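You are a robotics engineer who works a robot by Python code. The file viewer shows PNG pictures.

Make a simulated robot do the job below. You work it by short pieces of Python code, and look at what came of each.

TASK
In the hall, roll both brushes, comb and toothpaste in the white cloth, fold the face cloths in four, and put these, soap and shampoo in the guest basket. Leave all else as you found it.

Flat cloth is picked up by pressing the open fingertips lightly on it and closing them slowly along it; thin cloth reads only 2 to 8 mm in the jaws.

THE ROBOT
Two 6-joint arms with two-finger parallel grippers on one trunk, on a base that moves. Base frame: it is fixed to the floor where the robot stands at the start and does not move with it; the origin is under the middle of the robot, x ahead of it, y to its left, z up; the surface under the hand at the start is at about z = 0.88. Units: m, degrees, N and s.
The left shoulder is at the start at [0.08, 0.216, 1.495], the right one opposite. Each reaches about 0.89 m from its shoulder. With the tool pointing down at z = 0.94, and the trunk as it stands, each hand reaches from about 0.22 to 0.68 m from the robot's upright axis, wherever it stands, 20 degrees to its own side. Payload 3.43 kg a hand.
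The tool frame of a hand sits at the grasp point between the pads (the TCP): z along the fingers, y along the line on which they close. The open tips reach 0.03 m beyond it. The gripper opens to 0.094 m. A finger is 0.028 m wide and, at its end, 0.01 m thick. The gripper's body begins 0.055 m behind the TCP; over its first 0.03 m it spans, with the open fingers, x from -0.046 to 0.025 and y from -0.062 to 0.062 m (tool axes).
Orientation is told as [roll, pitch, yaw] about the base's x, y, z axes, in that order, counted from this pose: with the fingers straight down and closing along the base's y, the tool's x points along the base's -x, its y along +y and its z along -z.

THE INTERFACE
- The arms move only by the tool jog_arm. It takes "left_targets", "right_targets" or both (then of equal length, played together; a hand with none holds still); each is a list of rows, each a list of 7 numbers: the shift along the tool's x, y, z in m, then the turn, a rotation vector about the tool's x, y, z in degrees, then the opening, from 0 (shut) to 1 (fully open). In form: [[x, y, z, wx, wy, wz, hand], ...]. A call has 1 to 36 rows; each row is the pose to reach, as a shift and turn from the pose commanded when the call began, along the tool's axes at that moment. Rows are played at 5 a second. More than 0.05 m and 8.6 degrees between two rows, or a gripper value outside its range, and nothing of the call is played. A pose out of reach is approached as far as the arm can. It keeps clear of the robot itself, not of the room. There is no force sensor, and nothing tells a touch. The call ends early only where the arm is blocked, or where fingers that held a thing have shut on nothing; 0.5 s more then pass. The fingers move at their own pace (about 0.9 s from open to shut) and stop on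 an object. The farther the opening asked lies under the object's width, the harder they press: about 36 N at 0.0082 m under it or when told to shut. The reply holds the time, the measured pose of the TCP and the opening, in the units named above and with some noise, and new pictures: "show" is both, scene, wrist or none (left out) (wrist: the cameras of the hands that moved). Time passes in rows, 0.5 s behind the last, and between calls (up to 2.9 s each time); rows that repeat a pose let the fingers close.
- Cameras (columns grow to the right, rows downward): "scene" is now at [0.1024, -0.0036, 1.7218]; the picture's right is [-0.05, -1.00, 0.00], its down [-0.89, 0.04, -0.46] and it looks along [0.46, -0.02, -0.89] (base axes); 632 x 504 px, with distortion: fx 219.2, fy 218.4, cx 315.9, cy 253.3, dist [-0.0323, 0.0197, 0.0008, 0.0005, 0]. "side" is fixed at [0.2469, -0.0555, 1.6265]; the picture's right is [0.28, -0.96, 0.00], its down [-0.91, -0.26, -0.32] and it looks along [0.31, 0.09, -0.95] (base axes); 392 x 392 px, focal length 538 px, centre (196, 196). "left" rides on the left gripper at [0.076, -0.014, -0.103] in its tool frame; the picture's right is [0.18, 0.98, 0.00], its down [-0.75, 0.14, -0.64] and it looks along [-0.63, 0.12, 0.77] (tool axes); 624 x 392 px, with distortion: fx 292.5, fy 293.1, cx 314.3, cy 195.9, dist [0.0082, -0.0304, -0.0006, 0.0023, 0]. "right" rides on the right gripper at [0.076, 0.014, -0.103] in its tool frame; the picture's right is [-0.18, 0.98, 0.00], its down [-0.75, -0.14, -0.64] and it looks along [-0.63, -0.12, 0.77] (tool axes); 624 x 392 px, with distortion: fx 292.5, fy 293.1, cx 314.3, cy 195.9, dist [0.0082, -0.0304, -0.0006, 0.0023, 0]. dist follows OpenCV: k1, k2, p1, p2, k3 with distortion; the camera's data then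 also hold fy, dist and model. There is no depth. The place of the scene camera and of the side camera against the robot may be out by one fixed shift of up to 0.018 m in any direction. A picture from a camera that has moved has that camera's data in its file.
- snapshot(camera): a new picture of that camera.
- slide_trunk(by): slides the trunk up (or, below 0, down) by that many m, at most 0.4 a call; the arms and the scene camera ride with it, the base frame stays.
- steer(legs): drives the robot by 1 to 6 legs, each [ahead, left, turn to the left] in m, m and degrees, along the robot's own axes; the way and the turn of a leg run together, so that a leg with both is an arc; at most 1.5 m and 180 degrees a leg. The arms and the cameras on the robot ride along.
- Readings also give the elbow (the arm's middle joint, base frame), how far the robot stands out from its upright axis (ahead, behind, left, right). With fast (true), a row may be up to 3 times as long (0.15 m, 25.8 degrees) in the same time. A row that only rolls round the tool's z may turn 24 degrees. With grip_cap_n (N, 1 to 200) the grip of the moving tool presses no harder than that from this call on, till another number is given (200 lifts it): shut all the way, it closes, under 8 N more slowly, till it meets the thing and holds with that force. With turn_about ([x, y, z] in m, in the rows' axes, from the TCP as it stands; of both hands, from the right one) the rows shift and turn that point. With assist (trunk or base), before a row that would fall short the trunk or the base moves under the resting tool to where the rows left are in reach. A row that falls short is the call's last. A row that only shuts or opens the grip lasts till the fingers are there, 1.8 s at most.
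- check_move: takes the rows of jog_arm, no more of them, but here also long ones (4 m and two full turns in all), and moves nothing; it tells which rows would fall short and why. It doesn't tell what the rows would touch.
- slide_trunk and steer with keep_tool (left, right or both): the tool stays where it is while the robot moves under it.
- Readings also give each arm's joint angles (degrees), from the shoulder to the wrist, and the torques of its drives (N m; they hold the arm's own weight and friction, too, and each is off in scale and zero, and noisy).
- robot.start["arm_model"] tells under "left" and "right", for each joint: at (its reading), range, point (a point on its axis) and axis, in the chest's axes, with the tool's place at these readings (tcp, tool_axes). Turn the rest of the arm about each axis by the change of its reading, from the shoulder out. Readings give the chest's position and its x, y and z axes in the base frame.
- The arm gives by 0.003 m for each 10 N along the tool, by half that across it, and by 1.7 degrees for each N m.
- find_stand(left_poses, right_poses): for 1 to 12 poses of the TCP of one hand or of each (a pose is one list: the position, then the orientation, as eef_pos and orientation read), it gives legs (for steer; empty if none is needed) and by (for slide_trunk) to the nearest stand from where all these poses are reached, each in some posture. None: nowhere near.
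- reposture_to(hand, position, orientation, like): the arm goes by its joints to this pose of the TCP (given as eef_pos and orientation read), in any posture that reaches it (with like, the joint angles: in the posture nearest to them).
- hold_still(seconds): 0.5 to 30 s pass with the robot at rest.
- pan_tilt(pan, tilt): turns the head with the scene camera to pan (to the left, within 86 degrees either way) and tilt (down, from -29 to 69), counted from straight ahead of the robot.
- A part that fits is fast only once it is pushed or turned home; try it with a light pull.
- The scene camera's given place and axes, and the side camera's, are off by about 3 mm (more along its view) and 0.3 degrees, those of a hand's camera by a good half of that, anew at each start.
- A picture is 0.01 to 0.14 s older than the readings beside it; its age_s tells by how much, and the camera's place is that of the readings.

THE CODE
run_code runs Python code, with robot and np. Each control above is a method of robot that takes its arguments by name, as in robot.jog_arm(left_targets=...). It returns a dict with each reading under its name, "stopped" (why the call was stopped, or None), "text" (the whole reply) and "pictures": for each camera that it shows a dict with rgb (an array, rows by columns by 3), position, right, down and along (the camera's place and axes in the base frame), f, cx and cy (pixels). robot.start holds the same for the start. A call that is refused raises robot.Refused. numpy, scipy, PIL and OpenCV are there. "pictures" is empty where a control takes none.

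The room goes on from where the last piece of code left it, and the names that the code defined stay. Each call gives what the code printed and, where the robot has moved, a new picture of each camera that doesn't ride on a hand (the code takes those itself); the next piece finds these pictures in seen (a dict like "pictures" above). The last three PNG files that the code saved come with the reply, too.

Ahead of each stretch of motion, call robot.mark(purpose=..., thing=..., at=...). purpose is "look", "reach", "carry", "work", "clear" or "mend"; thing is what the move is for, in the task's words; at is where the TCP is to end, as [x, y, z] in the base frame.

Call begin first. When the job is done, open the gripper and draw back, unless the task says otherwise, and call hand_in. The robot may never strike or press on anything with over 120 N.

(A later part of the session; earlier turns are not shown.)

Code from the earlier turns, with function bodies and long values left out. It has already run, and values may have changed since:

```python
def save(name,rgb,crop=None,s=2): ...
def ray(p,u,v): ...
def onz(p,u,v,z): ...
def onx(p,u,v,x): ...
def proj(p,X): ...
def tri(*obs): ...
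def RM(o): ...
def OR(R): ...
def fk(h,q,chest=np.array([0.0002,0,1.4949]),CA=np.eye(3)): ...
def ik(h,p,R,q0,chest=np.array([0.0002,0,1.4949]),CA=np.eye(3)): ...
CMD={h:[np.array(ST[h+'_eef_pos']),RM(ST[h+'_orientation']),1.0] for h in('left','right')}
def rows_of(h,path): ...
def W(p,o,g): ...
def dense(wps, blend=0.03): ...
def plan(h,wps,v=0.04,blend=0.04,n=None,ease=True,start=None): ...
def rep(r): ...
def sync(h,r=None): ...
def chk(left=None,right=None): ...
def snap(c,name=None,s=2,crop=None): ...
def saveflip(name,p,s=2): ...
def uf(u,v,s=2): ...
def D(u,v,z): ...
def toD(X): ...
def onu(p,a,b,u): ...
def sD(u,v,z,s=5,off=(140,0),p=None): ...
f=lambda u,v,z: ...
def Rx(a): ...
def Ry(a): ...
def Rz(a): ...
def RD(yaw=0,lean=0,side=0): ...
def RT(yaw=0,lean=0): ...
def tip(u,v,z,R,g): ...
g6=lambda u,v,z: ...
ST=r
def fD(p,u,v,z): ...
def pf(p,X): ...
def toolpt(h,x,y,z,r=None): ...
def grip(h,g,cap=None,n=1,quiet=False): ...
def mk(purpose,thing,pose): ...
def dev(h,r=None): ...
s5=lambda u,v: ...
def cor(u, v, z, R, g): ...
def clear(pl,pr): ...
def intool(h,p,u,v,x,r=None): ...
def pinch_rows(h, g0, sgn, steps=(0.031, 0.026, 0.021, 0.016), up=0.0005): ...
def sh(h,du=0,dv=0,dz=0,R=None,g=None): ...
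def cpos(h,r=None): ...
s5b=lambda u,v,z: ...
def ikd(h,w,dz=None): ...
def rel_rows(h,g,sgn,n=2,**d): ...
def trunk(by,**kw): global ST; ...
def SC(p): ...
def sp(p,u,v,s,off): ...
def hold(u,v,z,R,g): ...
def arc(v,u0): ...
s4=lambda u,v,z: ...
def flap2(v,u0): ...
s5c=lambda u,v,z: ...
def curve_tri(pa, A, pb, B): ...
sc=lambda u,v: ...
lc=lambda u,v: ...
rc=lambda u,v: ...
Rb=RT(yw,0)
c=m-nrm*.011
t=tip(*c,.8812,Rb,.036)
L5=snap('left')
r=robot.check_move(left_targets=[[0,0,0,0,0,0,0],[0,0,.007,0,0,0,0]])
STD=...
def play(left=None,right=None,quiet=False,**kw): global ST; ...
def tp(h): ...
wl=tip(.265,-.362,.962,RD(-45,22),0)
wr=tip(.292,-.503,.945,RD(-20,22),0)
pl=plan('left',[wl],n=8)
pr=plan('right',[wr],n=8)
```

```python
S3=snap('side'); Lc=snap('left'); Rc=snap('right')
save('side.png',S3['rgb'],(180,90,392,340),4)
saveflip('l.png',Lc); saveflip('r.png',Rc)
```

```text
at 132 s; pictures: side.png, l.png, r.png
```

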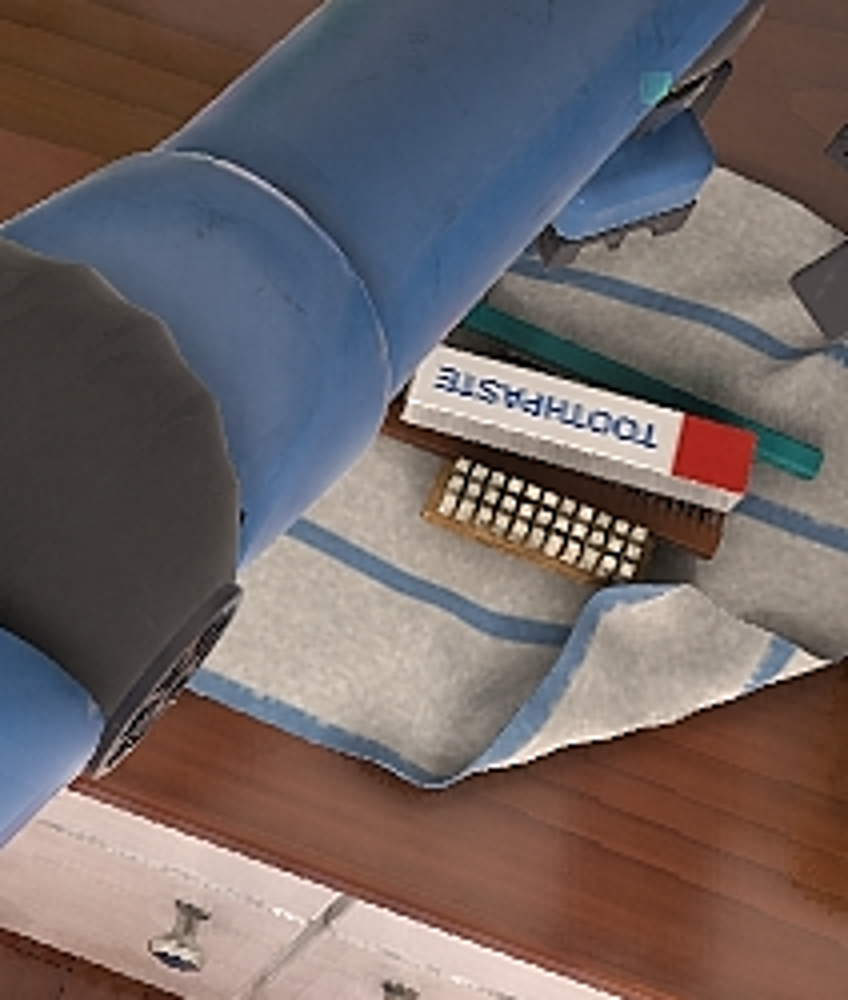

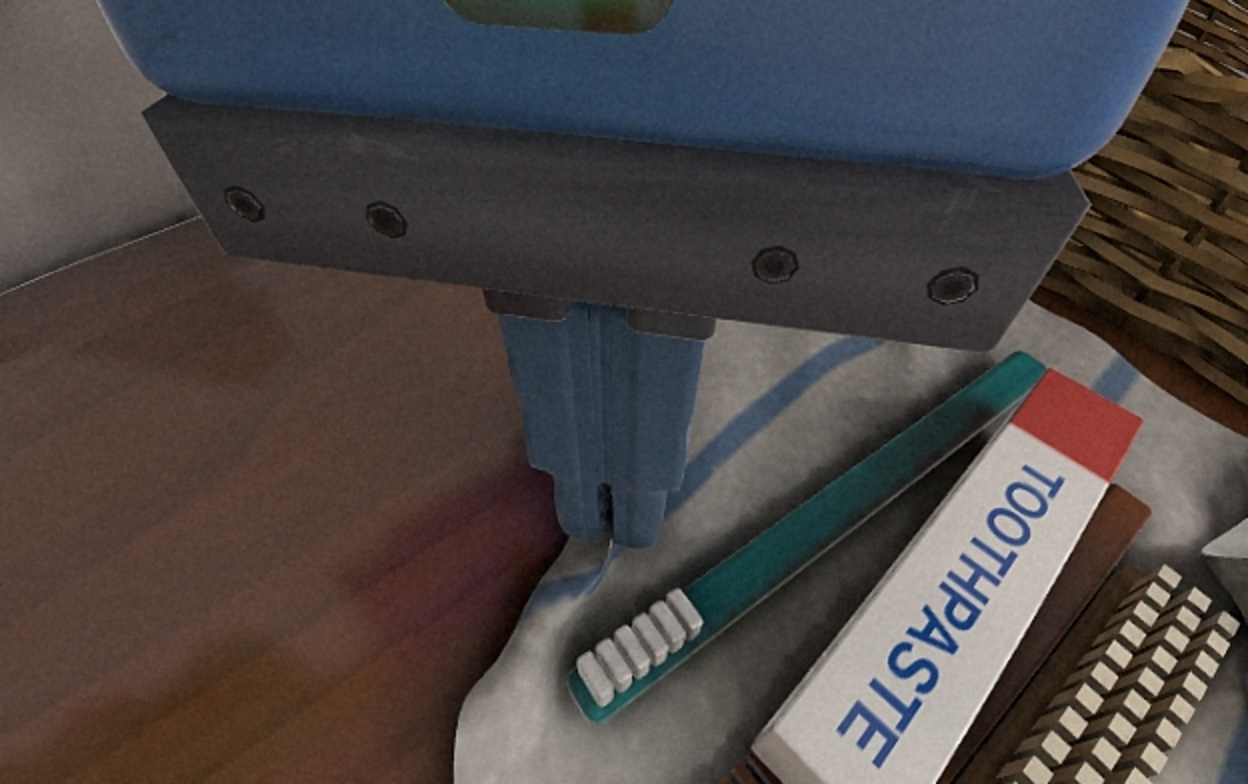

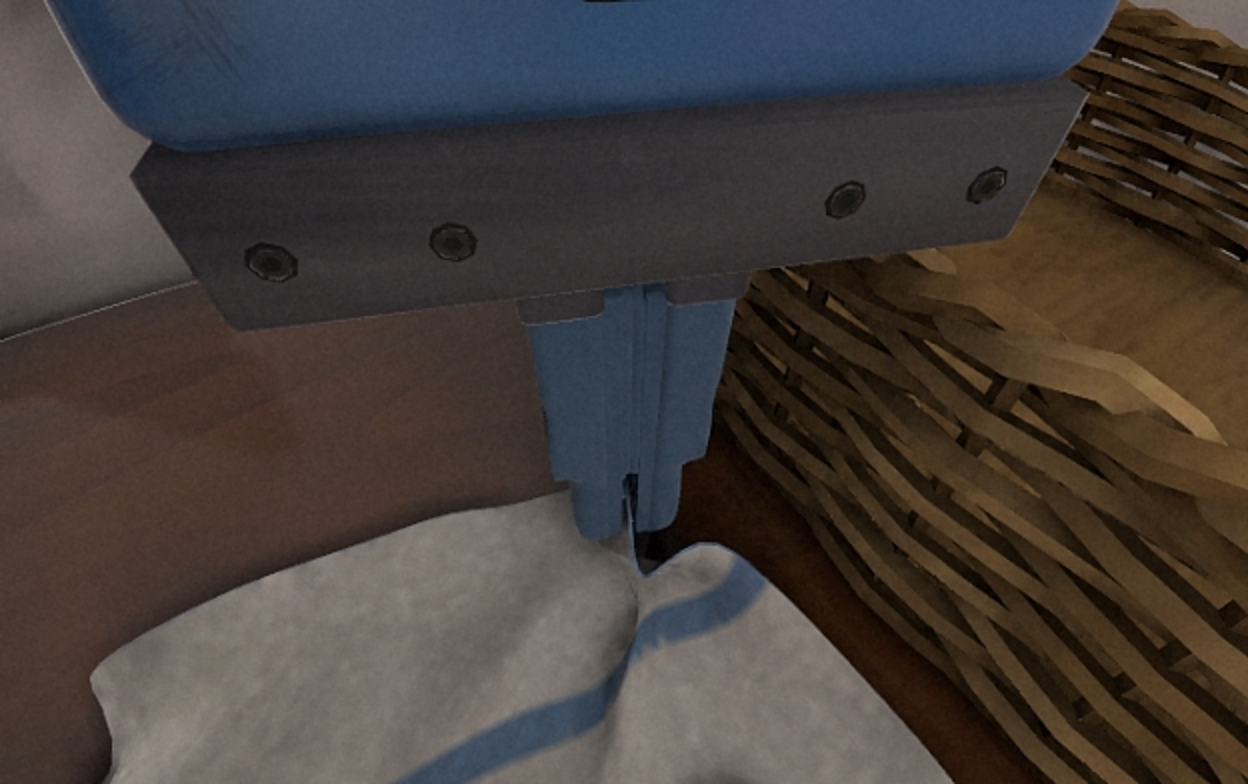

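```python
print(len(pl),len(pr),toD(pl[-1][0]+.03*pl[-1][1][:,2]),toD(pr[-1][0]+.03*pr[-1][1][:,2]),tp('left'),tp('right'))
print(clear(pl,pr))
mk('mend','white cloth',pl[-1])
play(left=pl,right=pr)
S3=snap('side'); Lc=snap('left'); Rc=snap('right')
save('side.png',S3['rgb'],(180,90,392,340),4)
saveflip('l.png',Lc); saveflip('r.png',Rc)
```

```text
8 8 [ 0.265 -0.362  0.962] [ 0.292 -0.503  0.945] [ 0.2442 -0.3677  0.8882] [ 0.278 -0.508  0.892]
[0.046 0.047 0.049 0.051 0.052 0.051 0.049 0.048]
left [0.6173, -0.1263, 0.9898] [15.8, -15.3, -51.4] w 0.002 q [-21.4, 22.3, 0.0, 73.7, -8.0, -75.7, -23.1] tq [-0.24, 16.66, 0.54, 9.74, -0.29, 0.61, 0.01]
right [0.6331, -0.2685, 0.9729] [7.7, -20.7, -25.7] w 0.002 q [-13.0, 23.2, 0.0, 69.2, -5.4, -71.0, 33.9] tq [0.06, 22.94, -0.35, 5.17, -0.1, 0.15, -0.15]
t 134.5 stopped None chest [0.0026, -0.1178, 1.505]
at 135 s; pictures: scene, side, side.png, l.png, r.png
```

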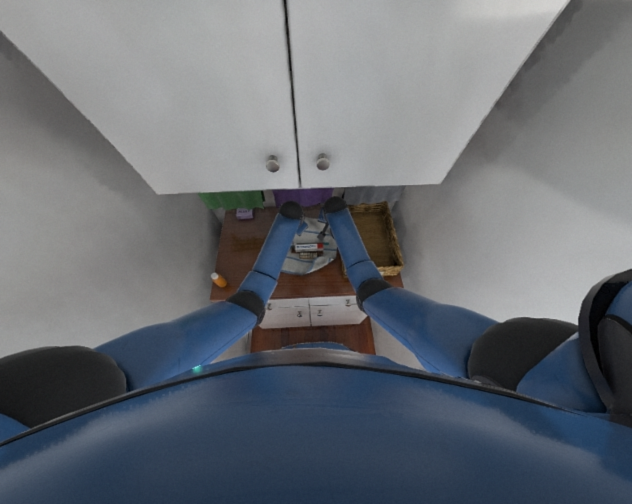

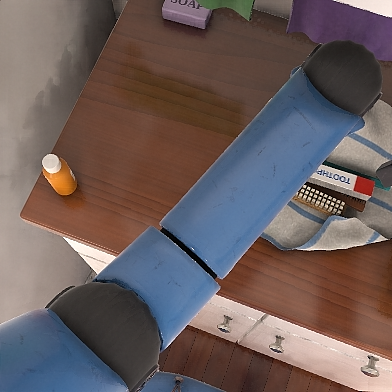

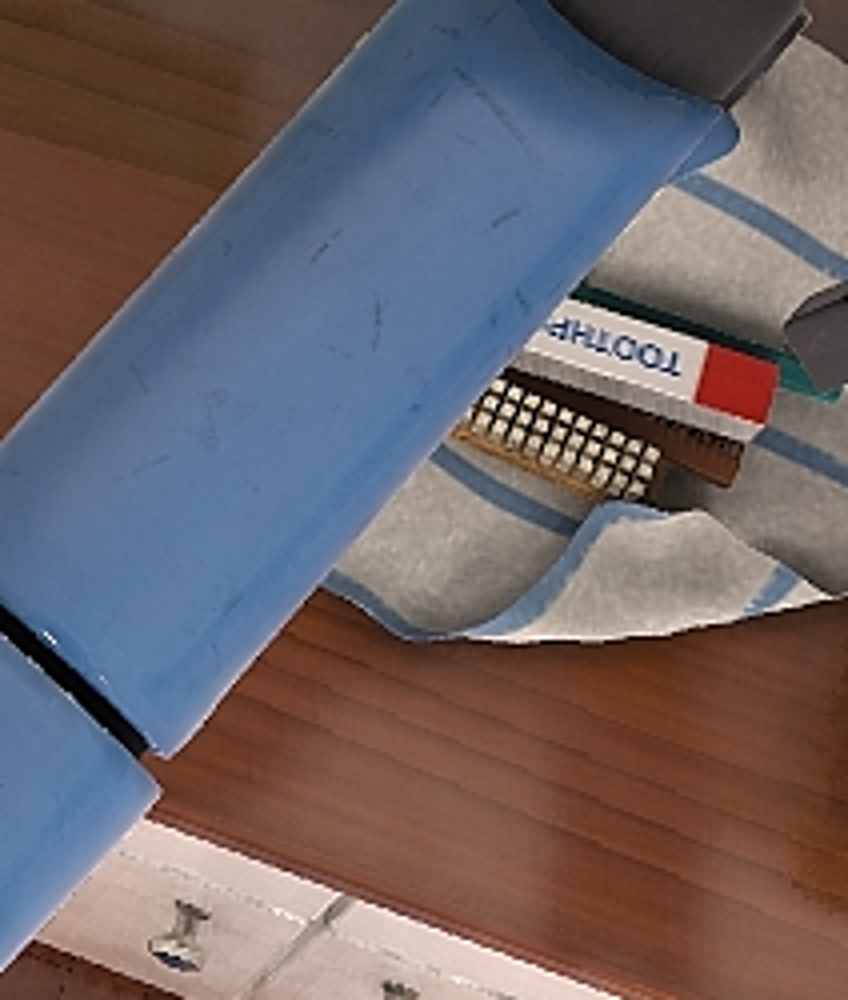

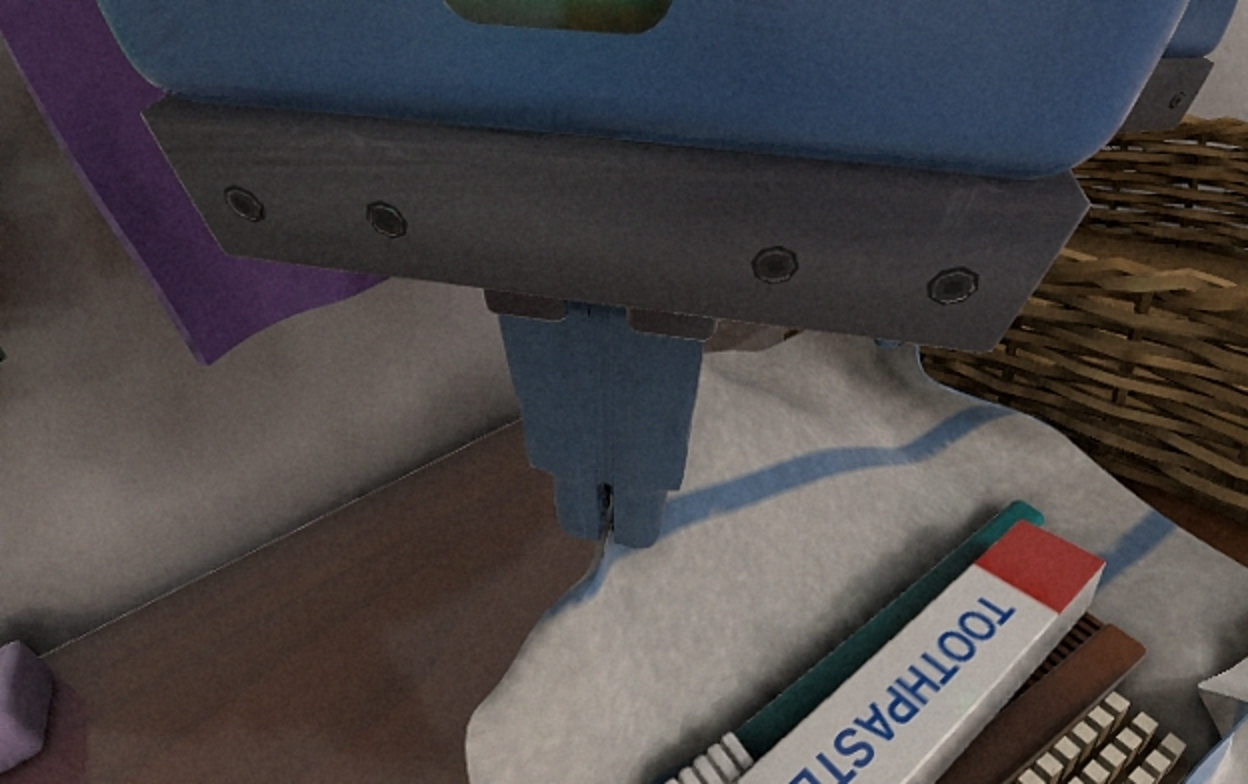

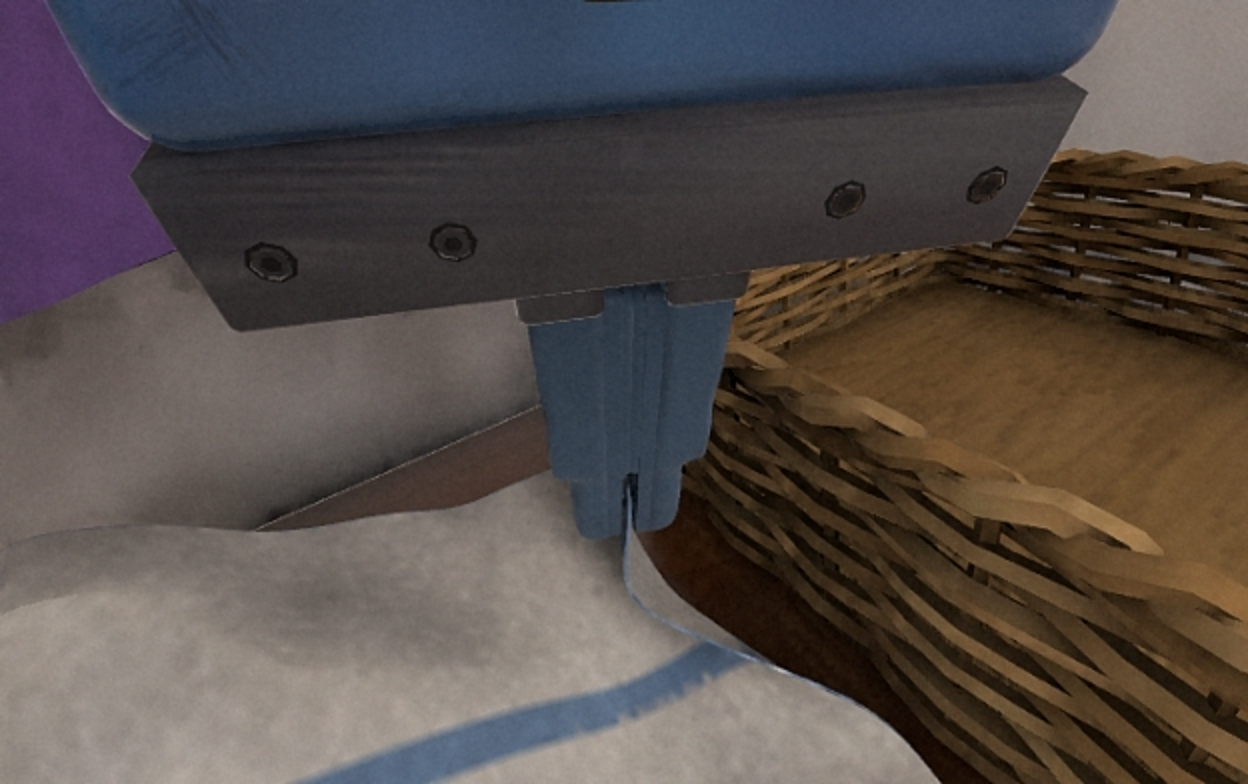

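```python
C=snap('scene')
save('sc.png',C['rgb'],(260,195,360,285),10)
print(pf(Lc,np.array([D(.265,-.362,.88),D(.265,-.33,.88),D(.24,-.33,.88),D(.3,-.3,.88),D(.24,-.3,.88)])))
a=proj(C,np.array([D(.265,-.362,.88),D(.265,-.33,.88),D(.24,-.33,.88),D(.3,-.3,.88),D(.24,-.3,.88)]));print(((a-[260,195]+.5)*10).round())
for q in [(468,735),(520,650),(590,575)]: print([fD(Lc,*q,z).round(3) for z in(.88,.90,.92,.94)])
```

```text
[[670. 677.]
 [587. 741.]
 [631. 813.]
 [461. 714.]
 [536. 891.]]
[[419. 442.]
 [348. 445.]
 [348. 492.]
 [283. 383.]
 [281. 495.]]
[array([ 0.292, -0.299,  0.88 ]), array([ 0.277, -0.302,  0.9  ]), array([ 0.262, -0.304,  0.92 ]), array([ 0.247, -0.306,  0.94 ])]
[array([ 0.309, -0.326,  0.88 ]), array([ 0.292, -0.325,  0.9  ]), array([ 0.275, -0.324,  0.92 ]), array([ 0.259, -0.324,  0.94 ])]
[array([ 0.321, -0.363,  0.88 ]), array([ 0.303, -0.358,  0.9  ]), array([ 0.285, -0.353,  0.92 ]), array([ 0.266, -0.348,  0.94 ])]
at 135 s; pictures: sc.png
```

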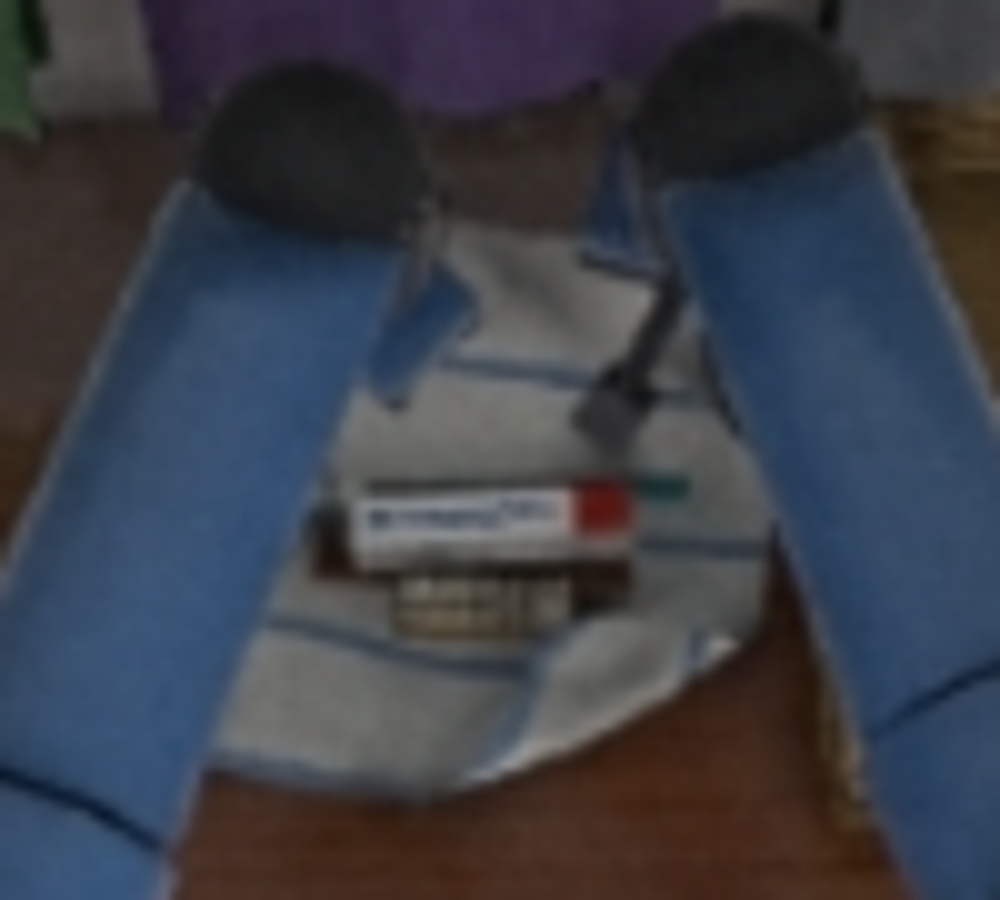

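```python
wl=[tip(.270,-.362,.990,RD(-45,32),0)]; wr=[tip(.297,-.500,.988,RD(-20,32),0)]
pl=plan('left',wl,n=5); pr=plan('right',wr,n=5)
print(clear(pl,pr)); chk(left=pl,right=pr)
mk('mend','white cloth',pl[-1])
play(left=pl,right=pr)
S3=snap('side'); Lc=snap('left'); Rc=snap('right')
save('side.png',S3['rgb'],(180,60,392,310),4)
saveflip('l.png',Lc); saveflip('r.png',Rc)
```

```text
[0.048 0.048 0.049 0.049 0.05 ]
5 rows; every row is in reach
left [0.6174, -0.1258, 1.0158] [23.8, -22.1, -54.1] w 0.002 q [-22.7, 17.1, 0.0, 83.1, -12.3, -70.6, -21.5] tq [-0.38, 14.5, 0.68, 10.6, -0.44, 0.86, 0.06]
right [0.6332, -0.2652, 1.0136] [12.2, -29.8, -27.6] w 0.002 q [-14.2, 17.8, 0.0, 81.7, -7.9, -68.6, 35.2] tq [0.42, 20.44, -0.3, 5.82, -0.1, 0.39, -0.14]
t 136.1 stopped None chest [0.0025, -0.1176, 1.505]
at 136 s; pictures: scene, side, side.png, l.png, r.png
```

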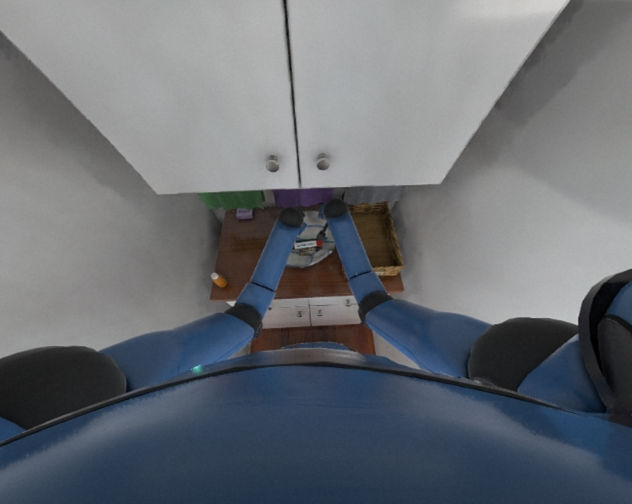

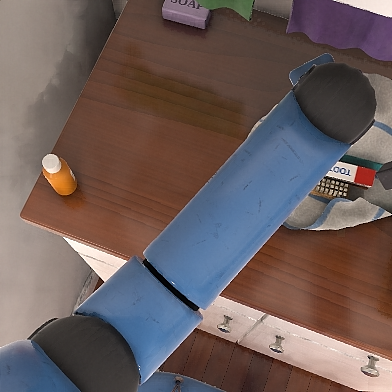

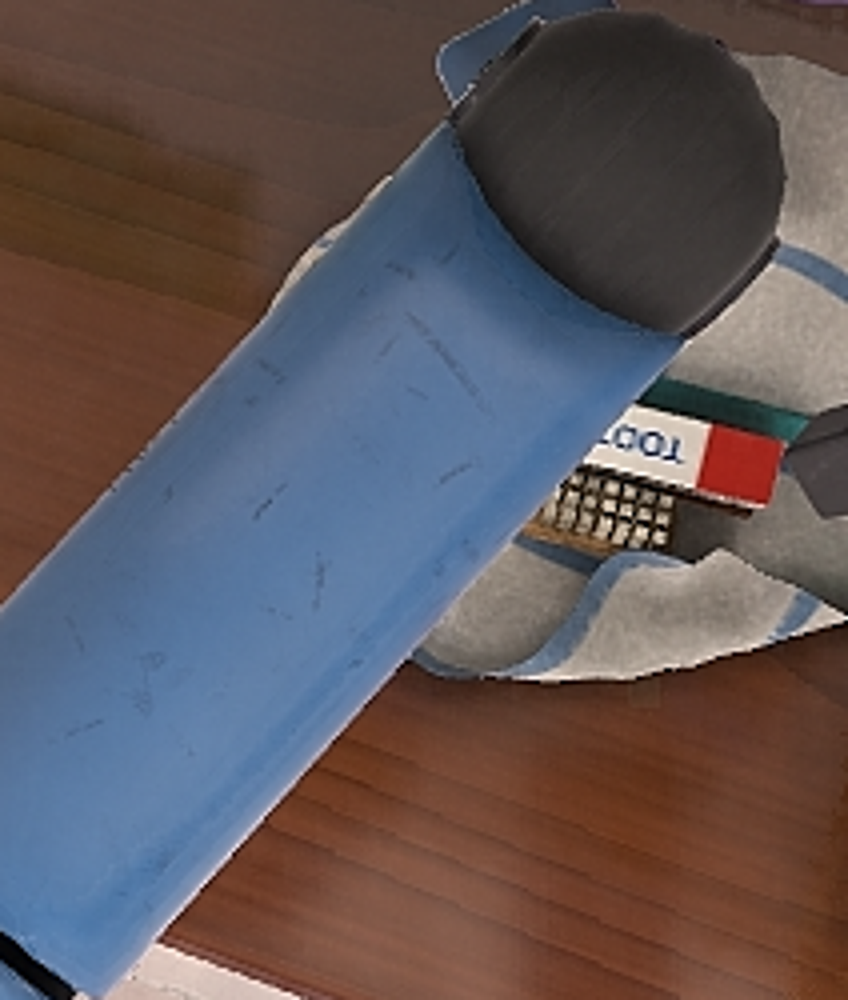

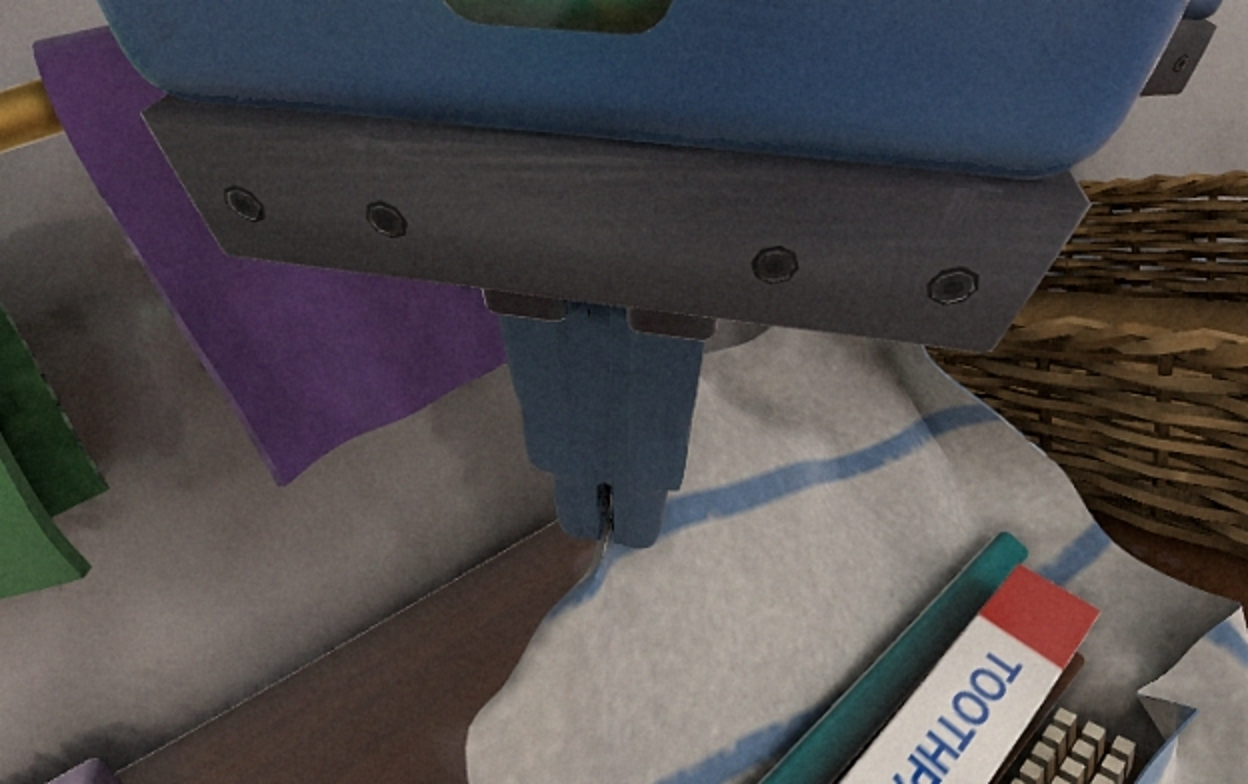

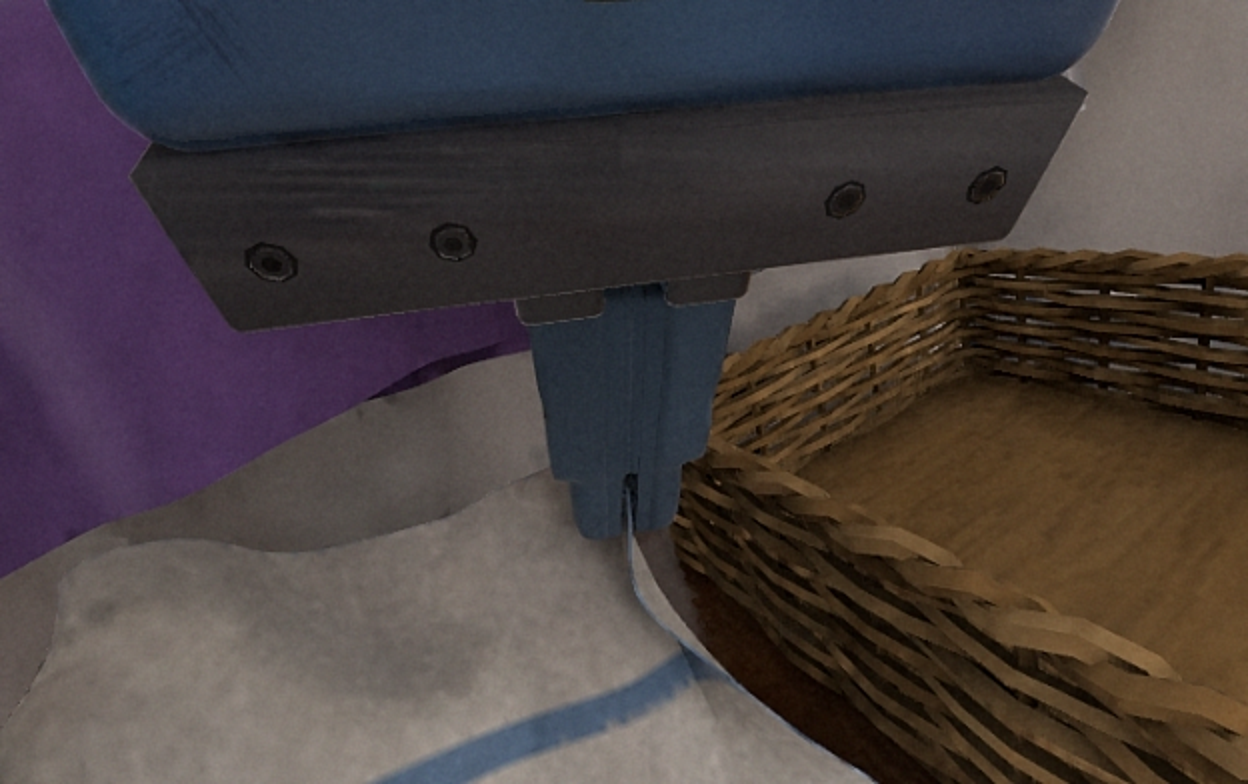

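```python
wl=[tip(.238,-.368,.966,RD(-45,36),0),tip(.240,-.368,.932,RD(-45,42),0)]; wr=[tip(.272,-.504,.968,RD(-20,36),0),tip(.282,-.502,.938,RD(-20,42),0)]
pl=plan('left',wl,n=8,blend=.015); pr=plan('right',wr,n=8,blend=.015)
print(clear(pl,pr)); chk(left=pl,right=pr)
print([round(float(np.linalg.norm((a[0]+.03*a[1][:,2])-(b[0]+.03*b[1][:,2]))),3) for a,b in zip(pl,pr)])
print([toD(a[0]+a[1]@np.array([.076,-.014,-.103])).round(3) for a in pl[-1:]],[toD(a[0]+a[1]@np.array([.076,.014,-.103])).round(3) for a in pr[-1:]])
```

```text
[0.05  0.05  0.05  0.048 0.046 0.045 0.044 0.044]
8 rows; every row is in reach
[0.141, 0.14, 0.14, 0.14, 0.14, 0.14, 0.14, 0.141]
[array([ 0.104, -0.324,  0.988])] [array([ 0.143, -0.463,  0.992])]
at 136 s; pictures: scene, side
```

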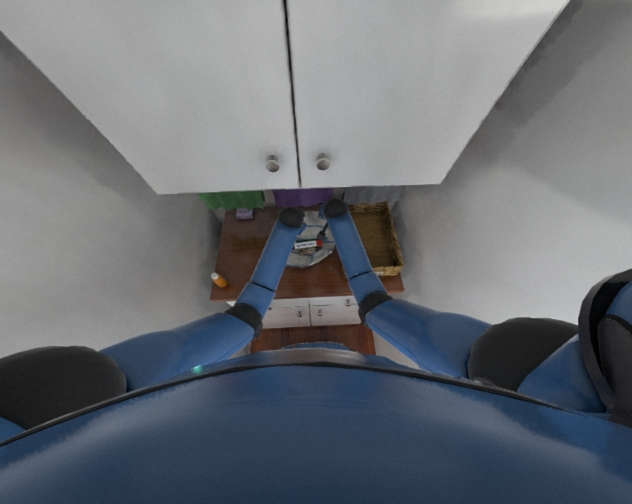

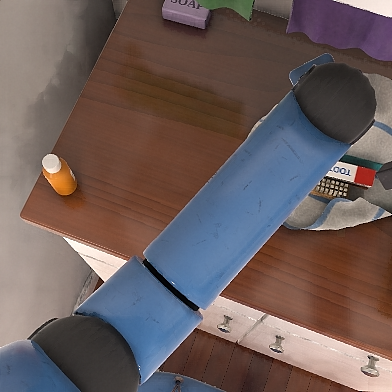

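```python
wr=[tip(.272,-.504,.970,RD(-20,36),0),tip(.280,-.502,.946,RD(-20,42),0)]
pr=plan('right',wr,n=8,blend=.015)
mk('mend','white cloth',pl[-1])
play(left=pl,right=pr)
S3=snap('side'); Lc=snap('left'); Rc=snap('right')
save('side.png',S3['rgb'],(180,20,392,270),4)
saveflip('l.png',Lc); saveflip('r.png',Rc)
```

```text
left [0.5829, -0.1296, 0.9545] [32.4, -28.4, -57.8] w 0.002 q [-26.9, 8.5, 0.0, 80.0, -22.4, -51.7, -10.2] tq [-1.23, 11.52, 0.7, 9.79, -0.64, 0.82, 0.07]
right [0.6118, -0.266, 0.9677] [17.0, -39.2, -30.3] w 0.002 q [-15.7, 9.9, 0.0, 80.6, -14.0, -50.2, 40.8] tq [-0.21, 17.99, -0.39, 5.44, -0.28, 0.44, -0.08]
t 138.1 stopped None chest [0.0024, -0.1178, 1.505]
at 138 s; pictures: scene, side, side.png, l.png, r.png
```

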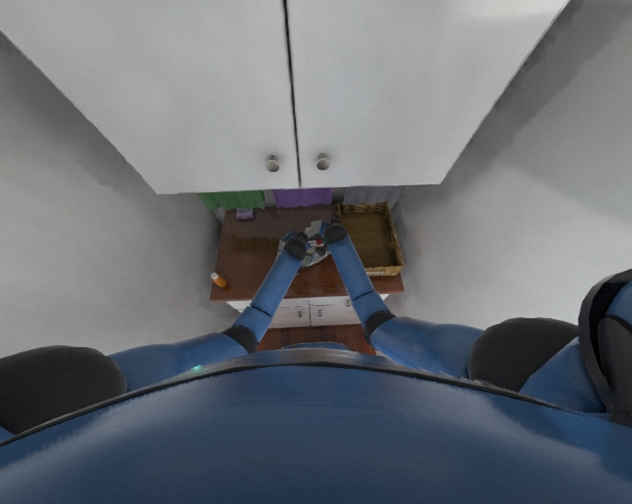

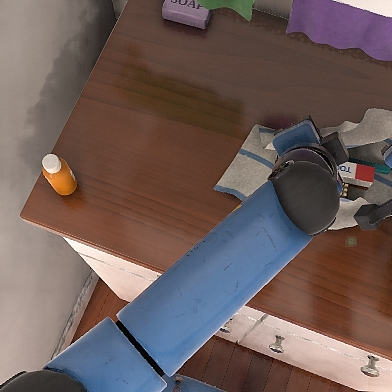

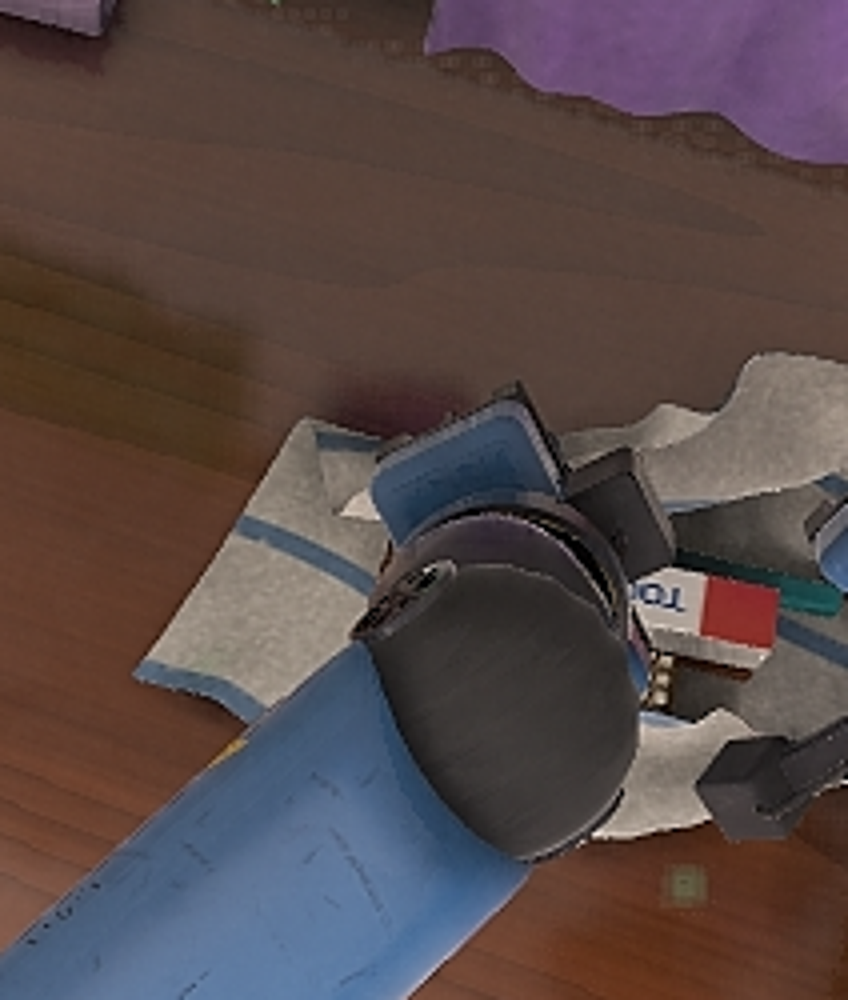

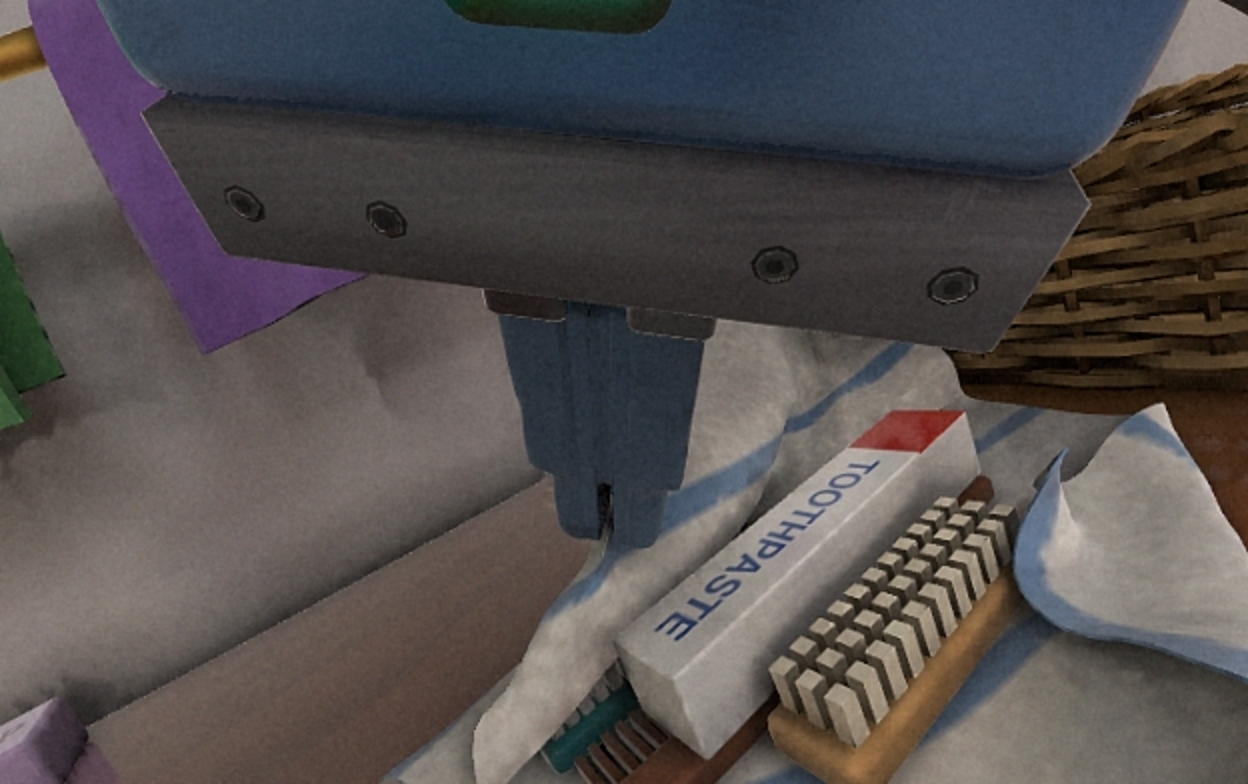

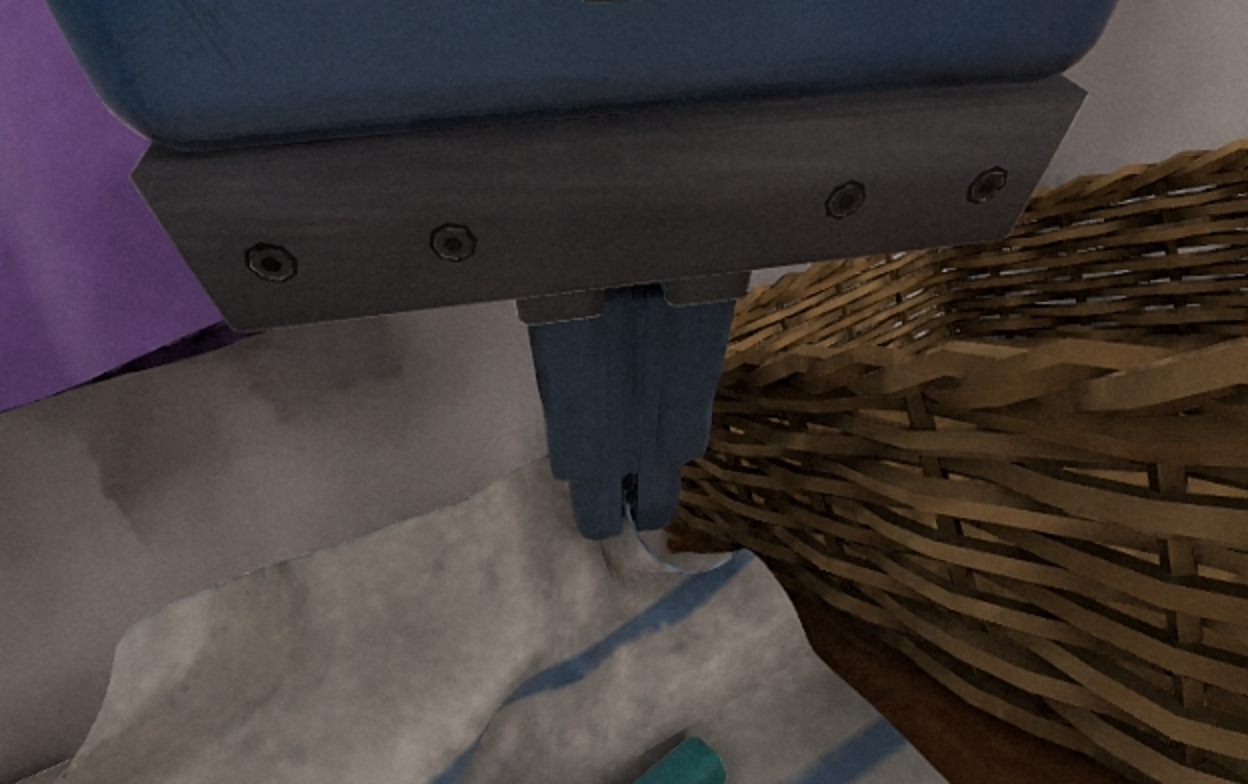

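```python
p1=rel_rows('left',.03,+1,n=2,dz=0.002)
w=[tip(.235,-.350,.975,RD(-35,32),.035),tip(.245,-.285,.99,RD(-5,15),.04)]
p2=plan('left',w,start=p1[-1],v=.045)
print(clear(p1+p2,[tuple(CMD['right'])]))
mk('mend','white cloth',p2[-1])
play(left=p1+p2)
S3=snap('side'); Lc=snap('left'); Rc=snap('right')
save('side.png',S3['rgb'],(180,20,392,270),4)
saveflip('l.png',Lc); saveflip('r.png',Rc)
```

```text
[0.049 0.054 0.05  0.044 0.046 0.061 0.079 0.097 0.107 0.112]
left [0.6067, -0.0478, 1.0191] [1.1, -15.2, -9.5] w 0.0394 q [-12.3, 19.7, 0.0, 84.2, -2.9, -88.9, 6.7] tq [-1.07, 15.04, 0.53, 9.55, -0.26, 0.47, 0.01]
right [0.612, -0.2657, 0.9679] [17.0, -39.2, -30.3] w 0.002 q [-15.7, 9.9, 0.0, 80.5, -13.9, -50.3, 40.8] tq [0.09, 17.57, -0.31, 5.51, -0.23, 0.38, -0.11]
t 140.5 stopped None chest [0.0026, -0.1177, 1.505]
at 141 s; pictures: scene, side, side.png, l.png, r.png
```

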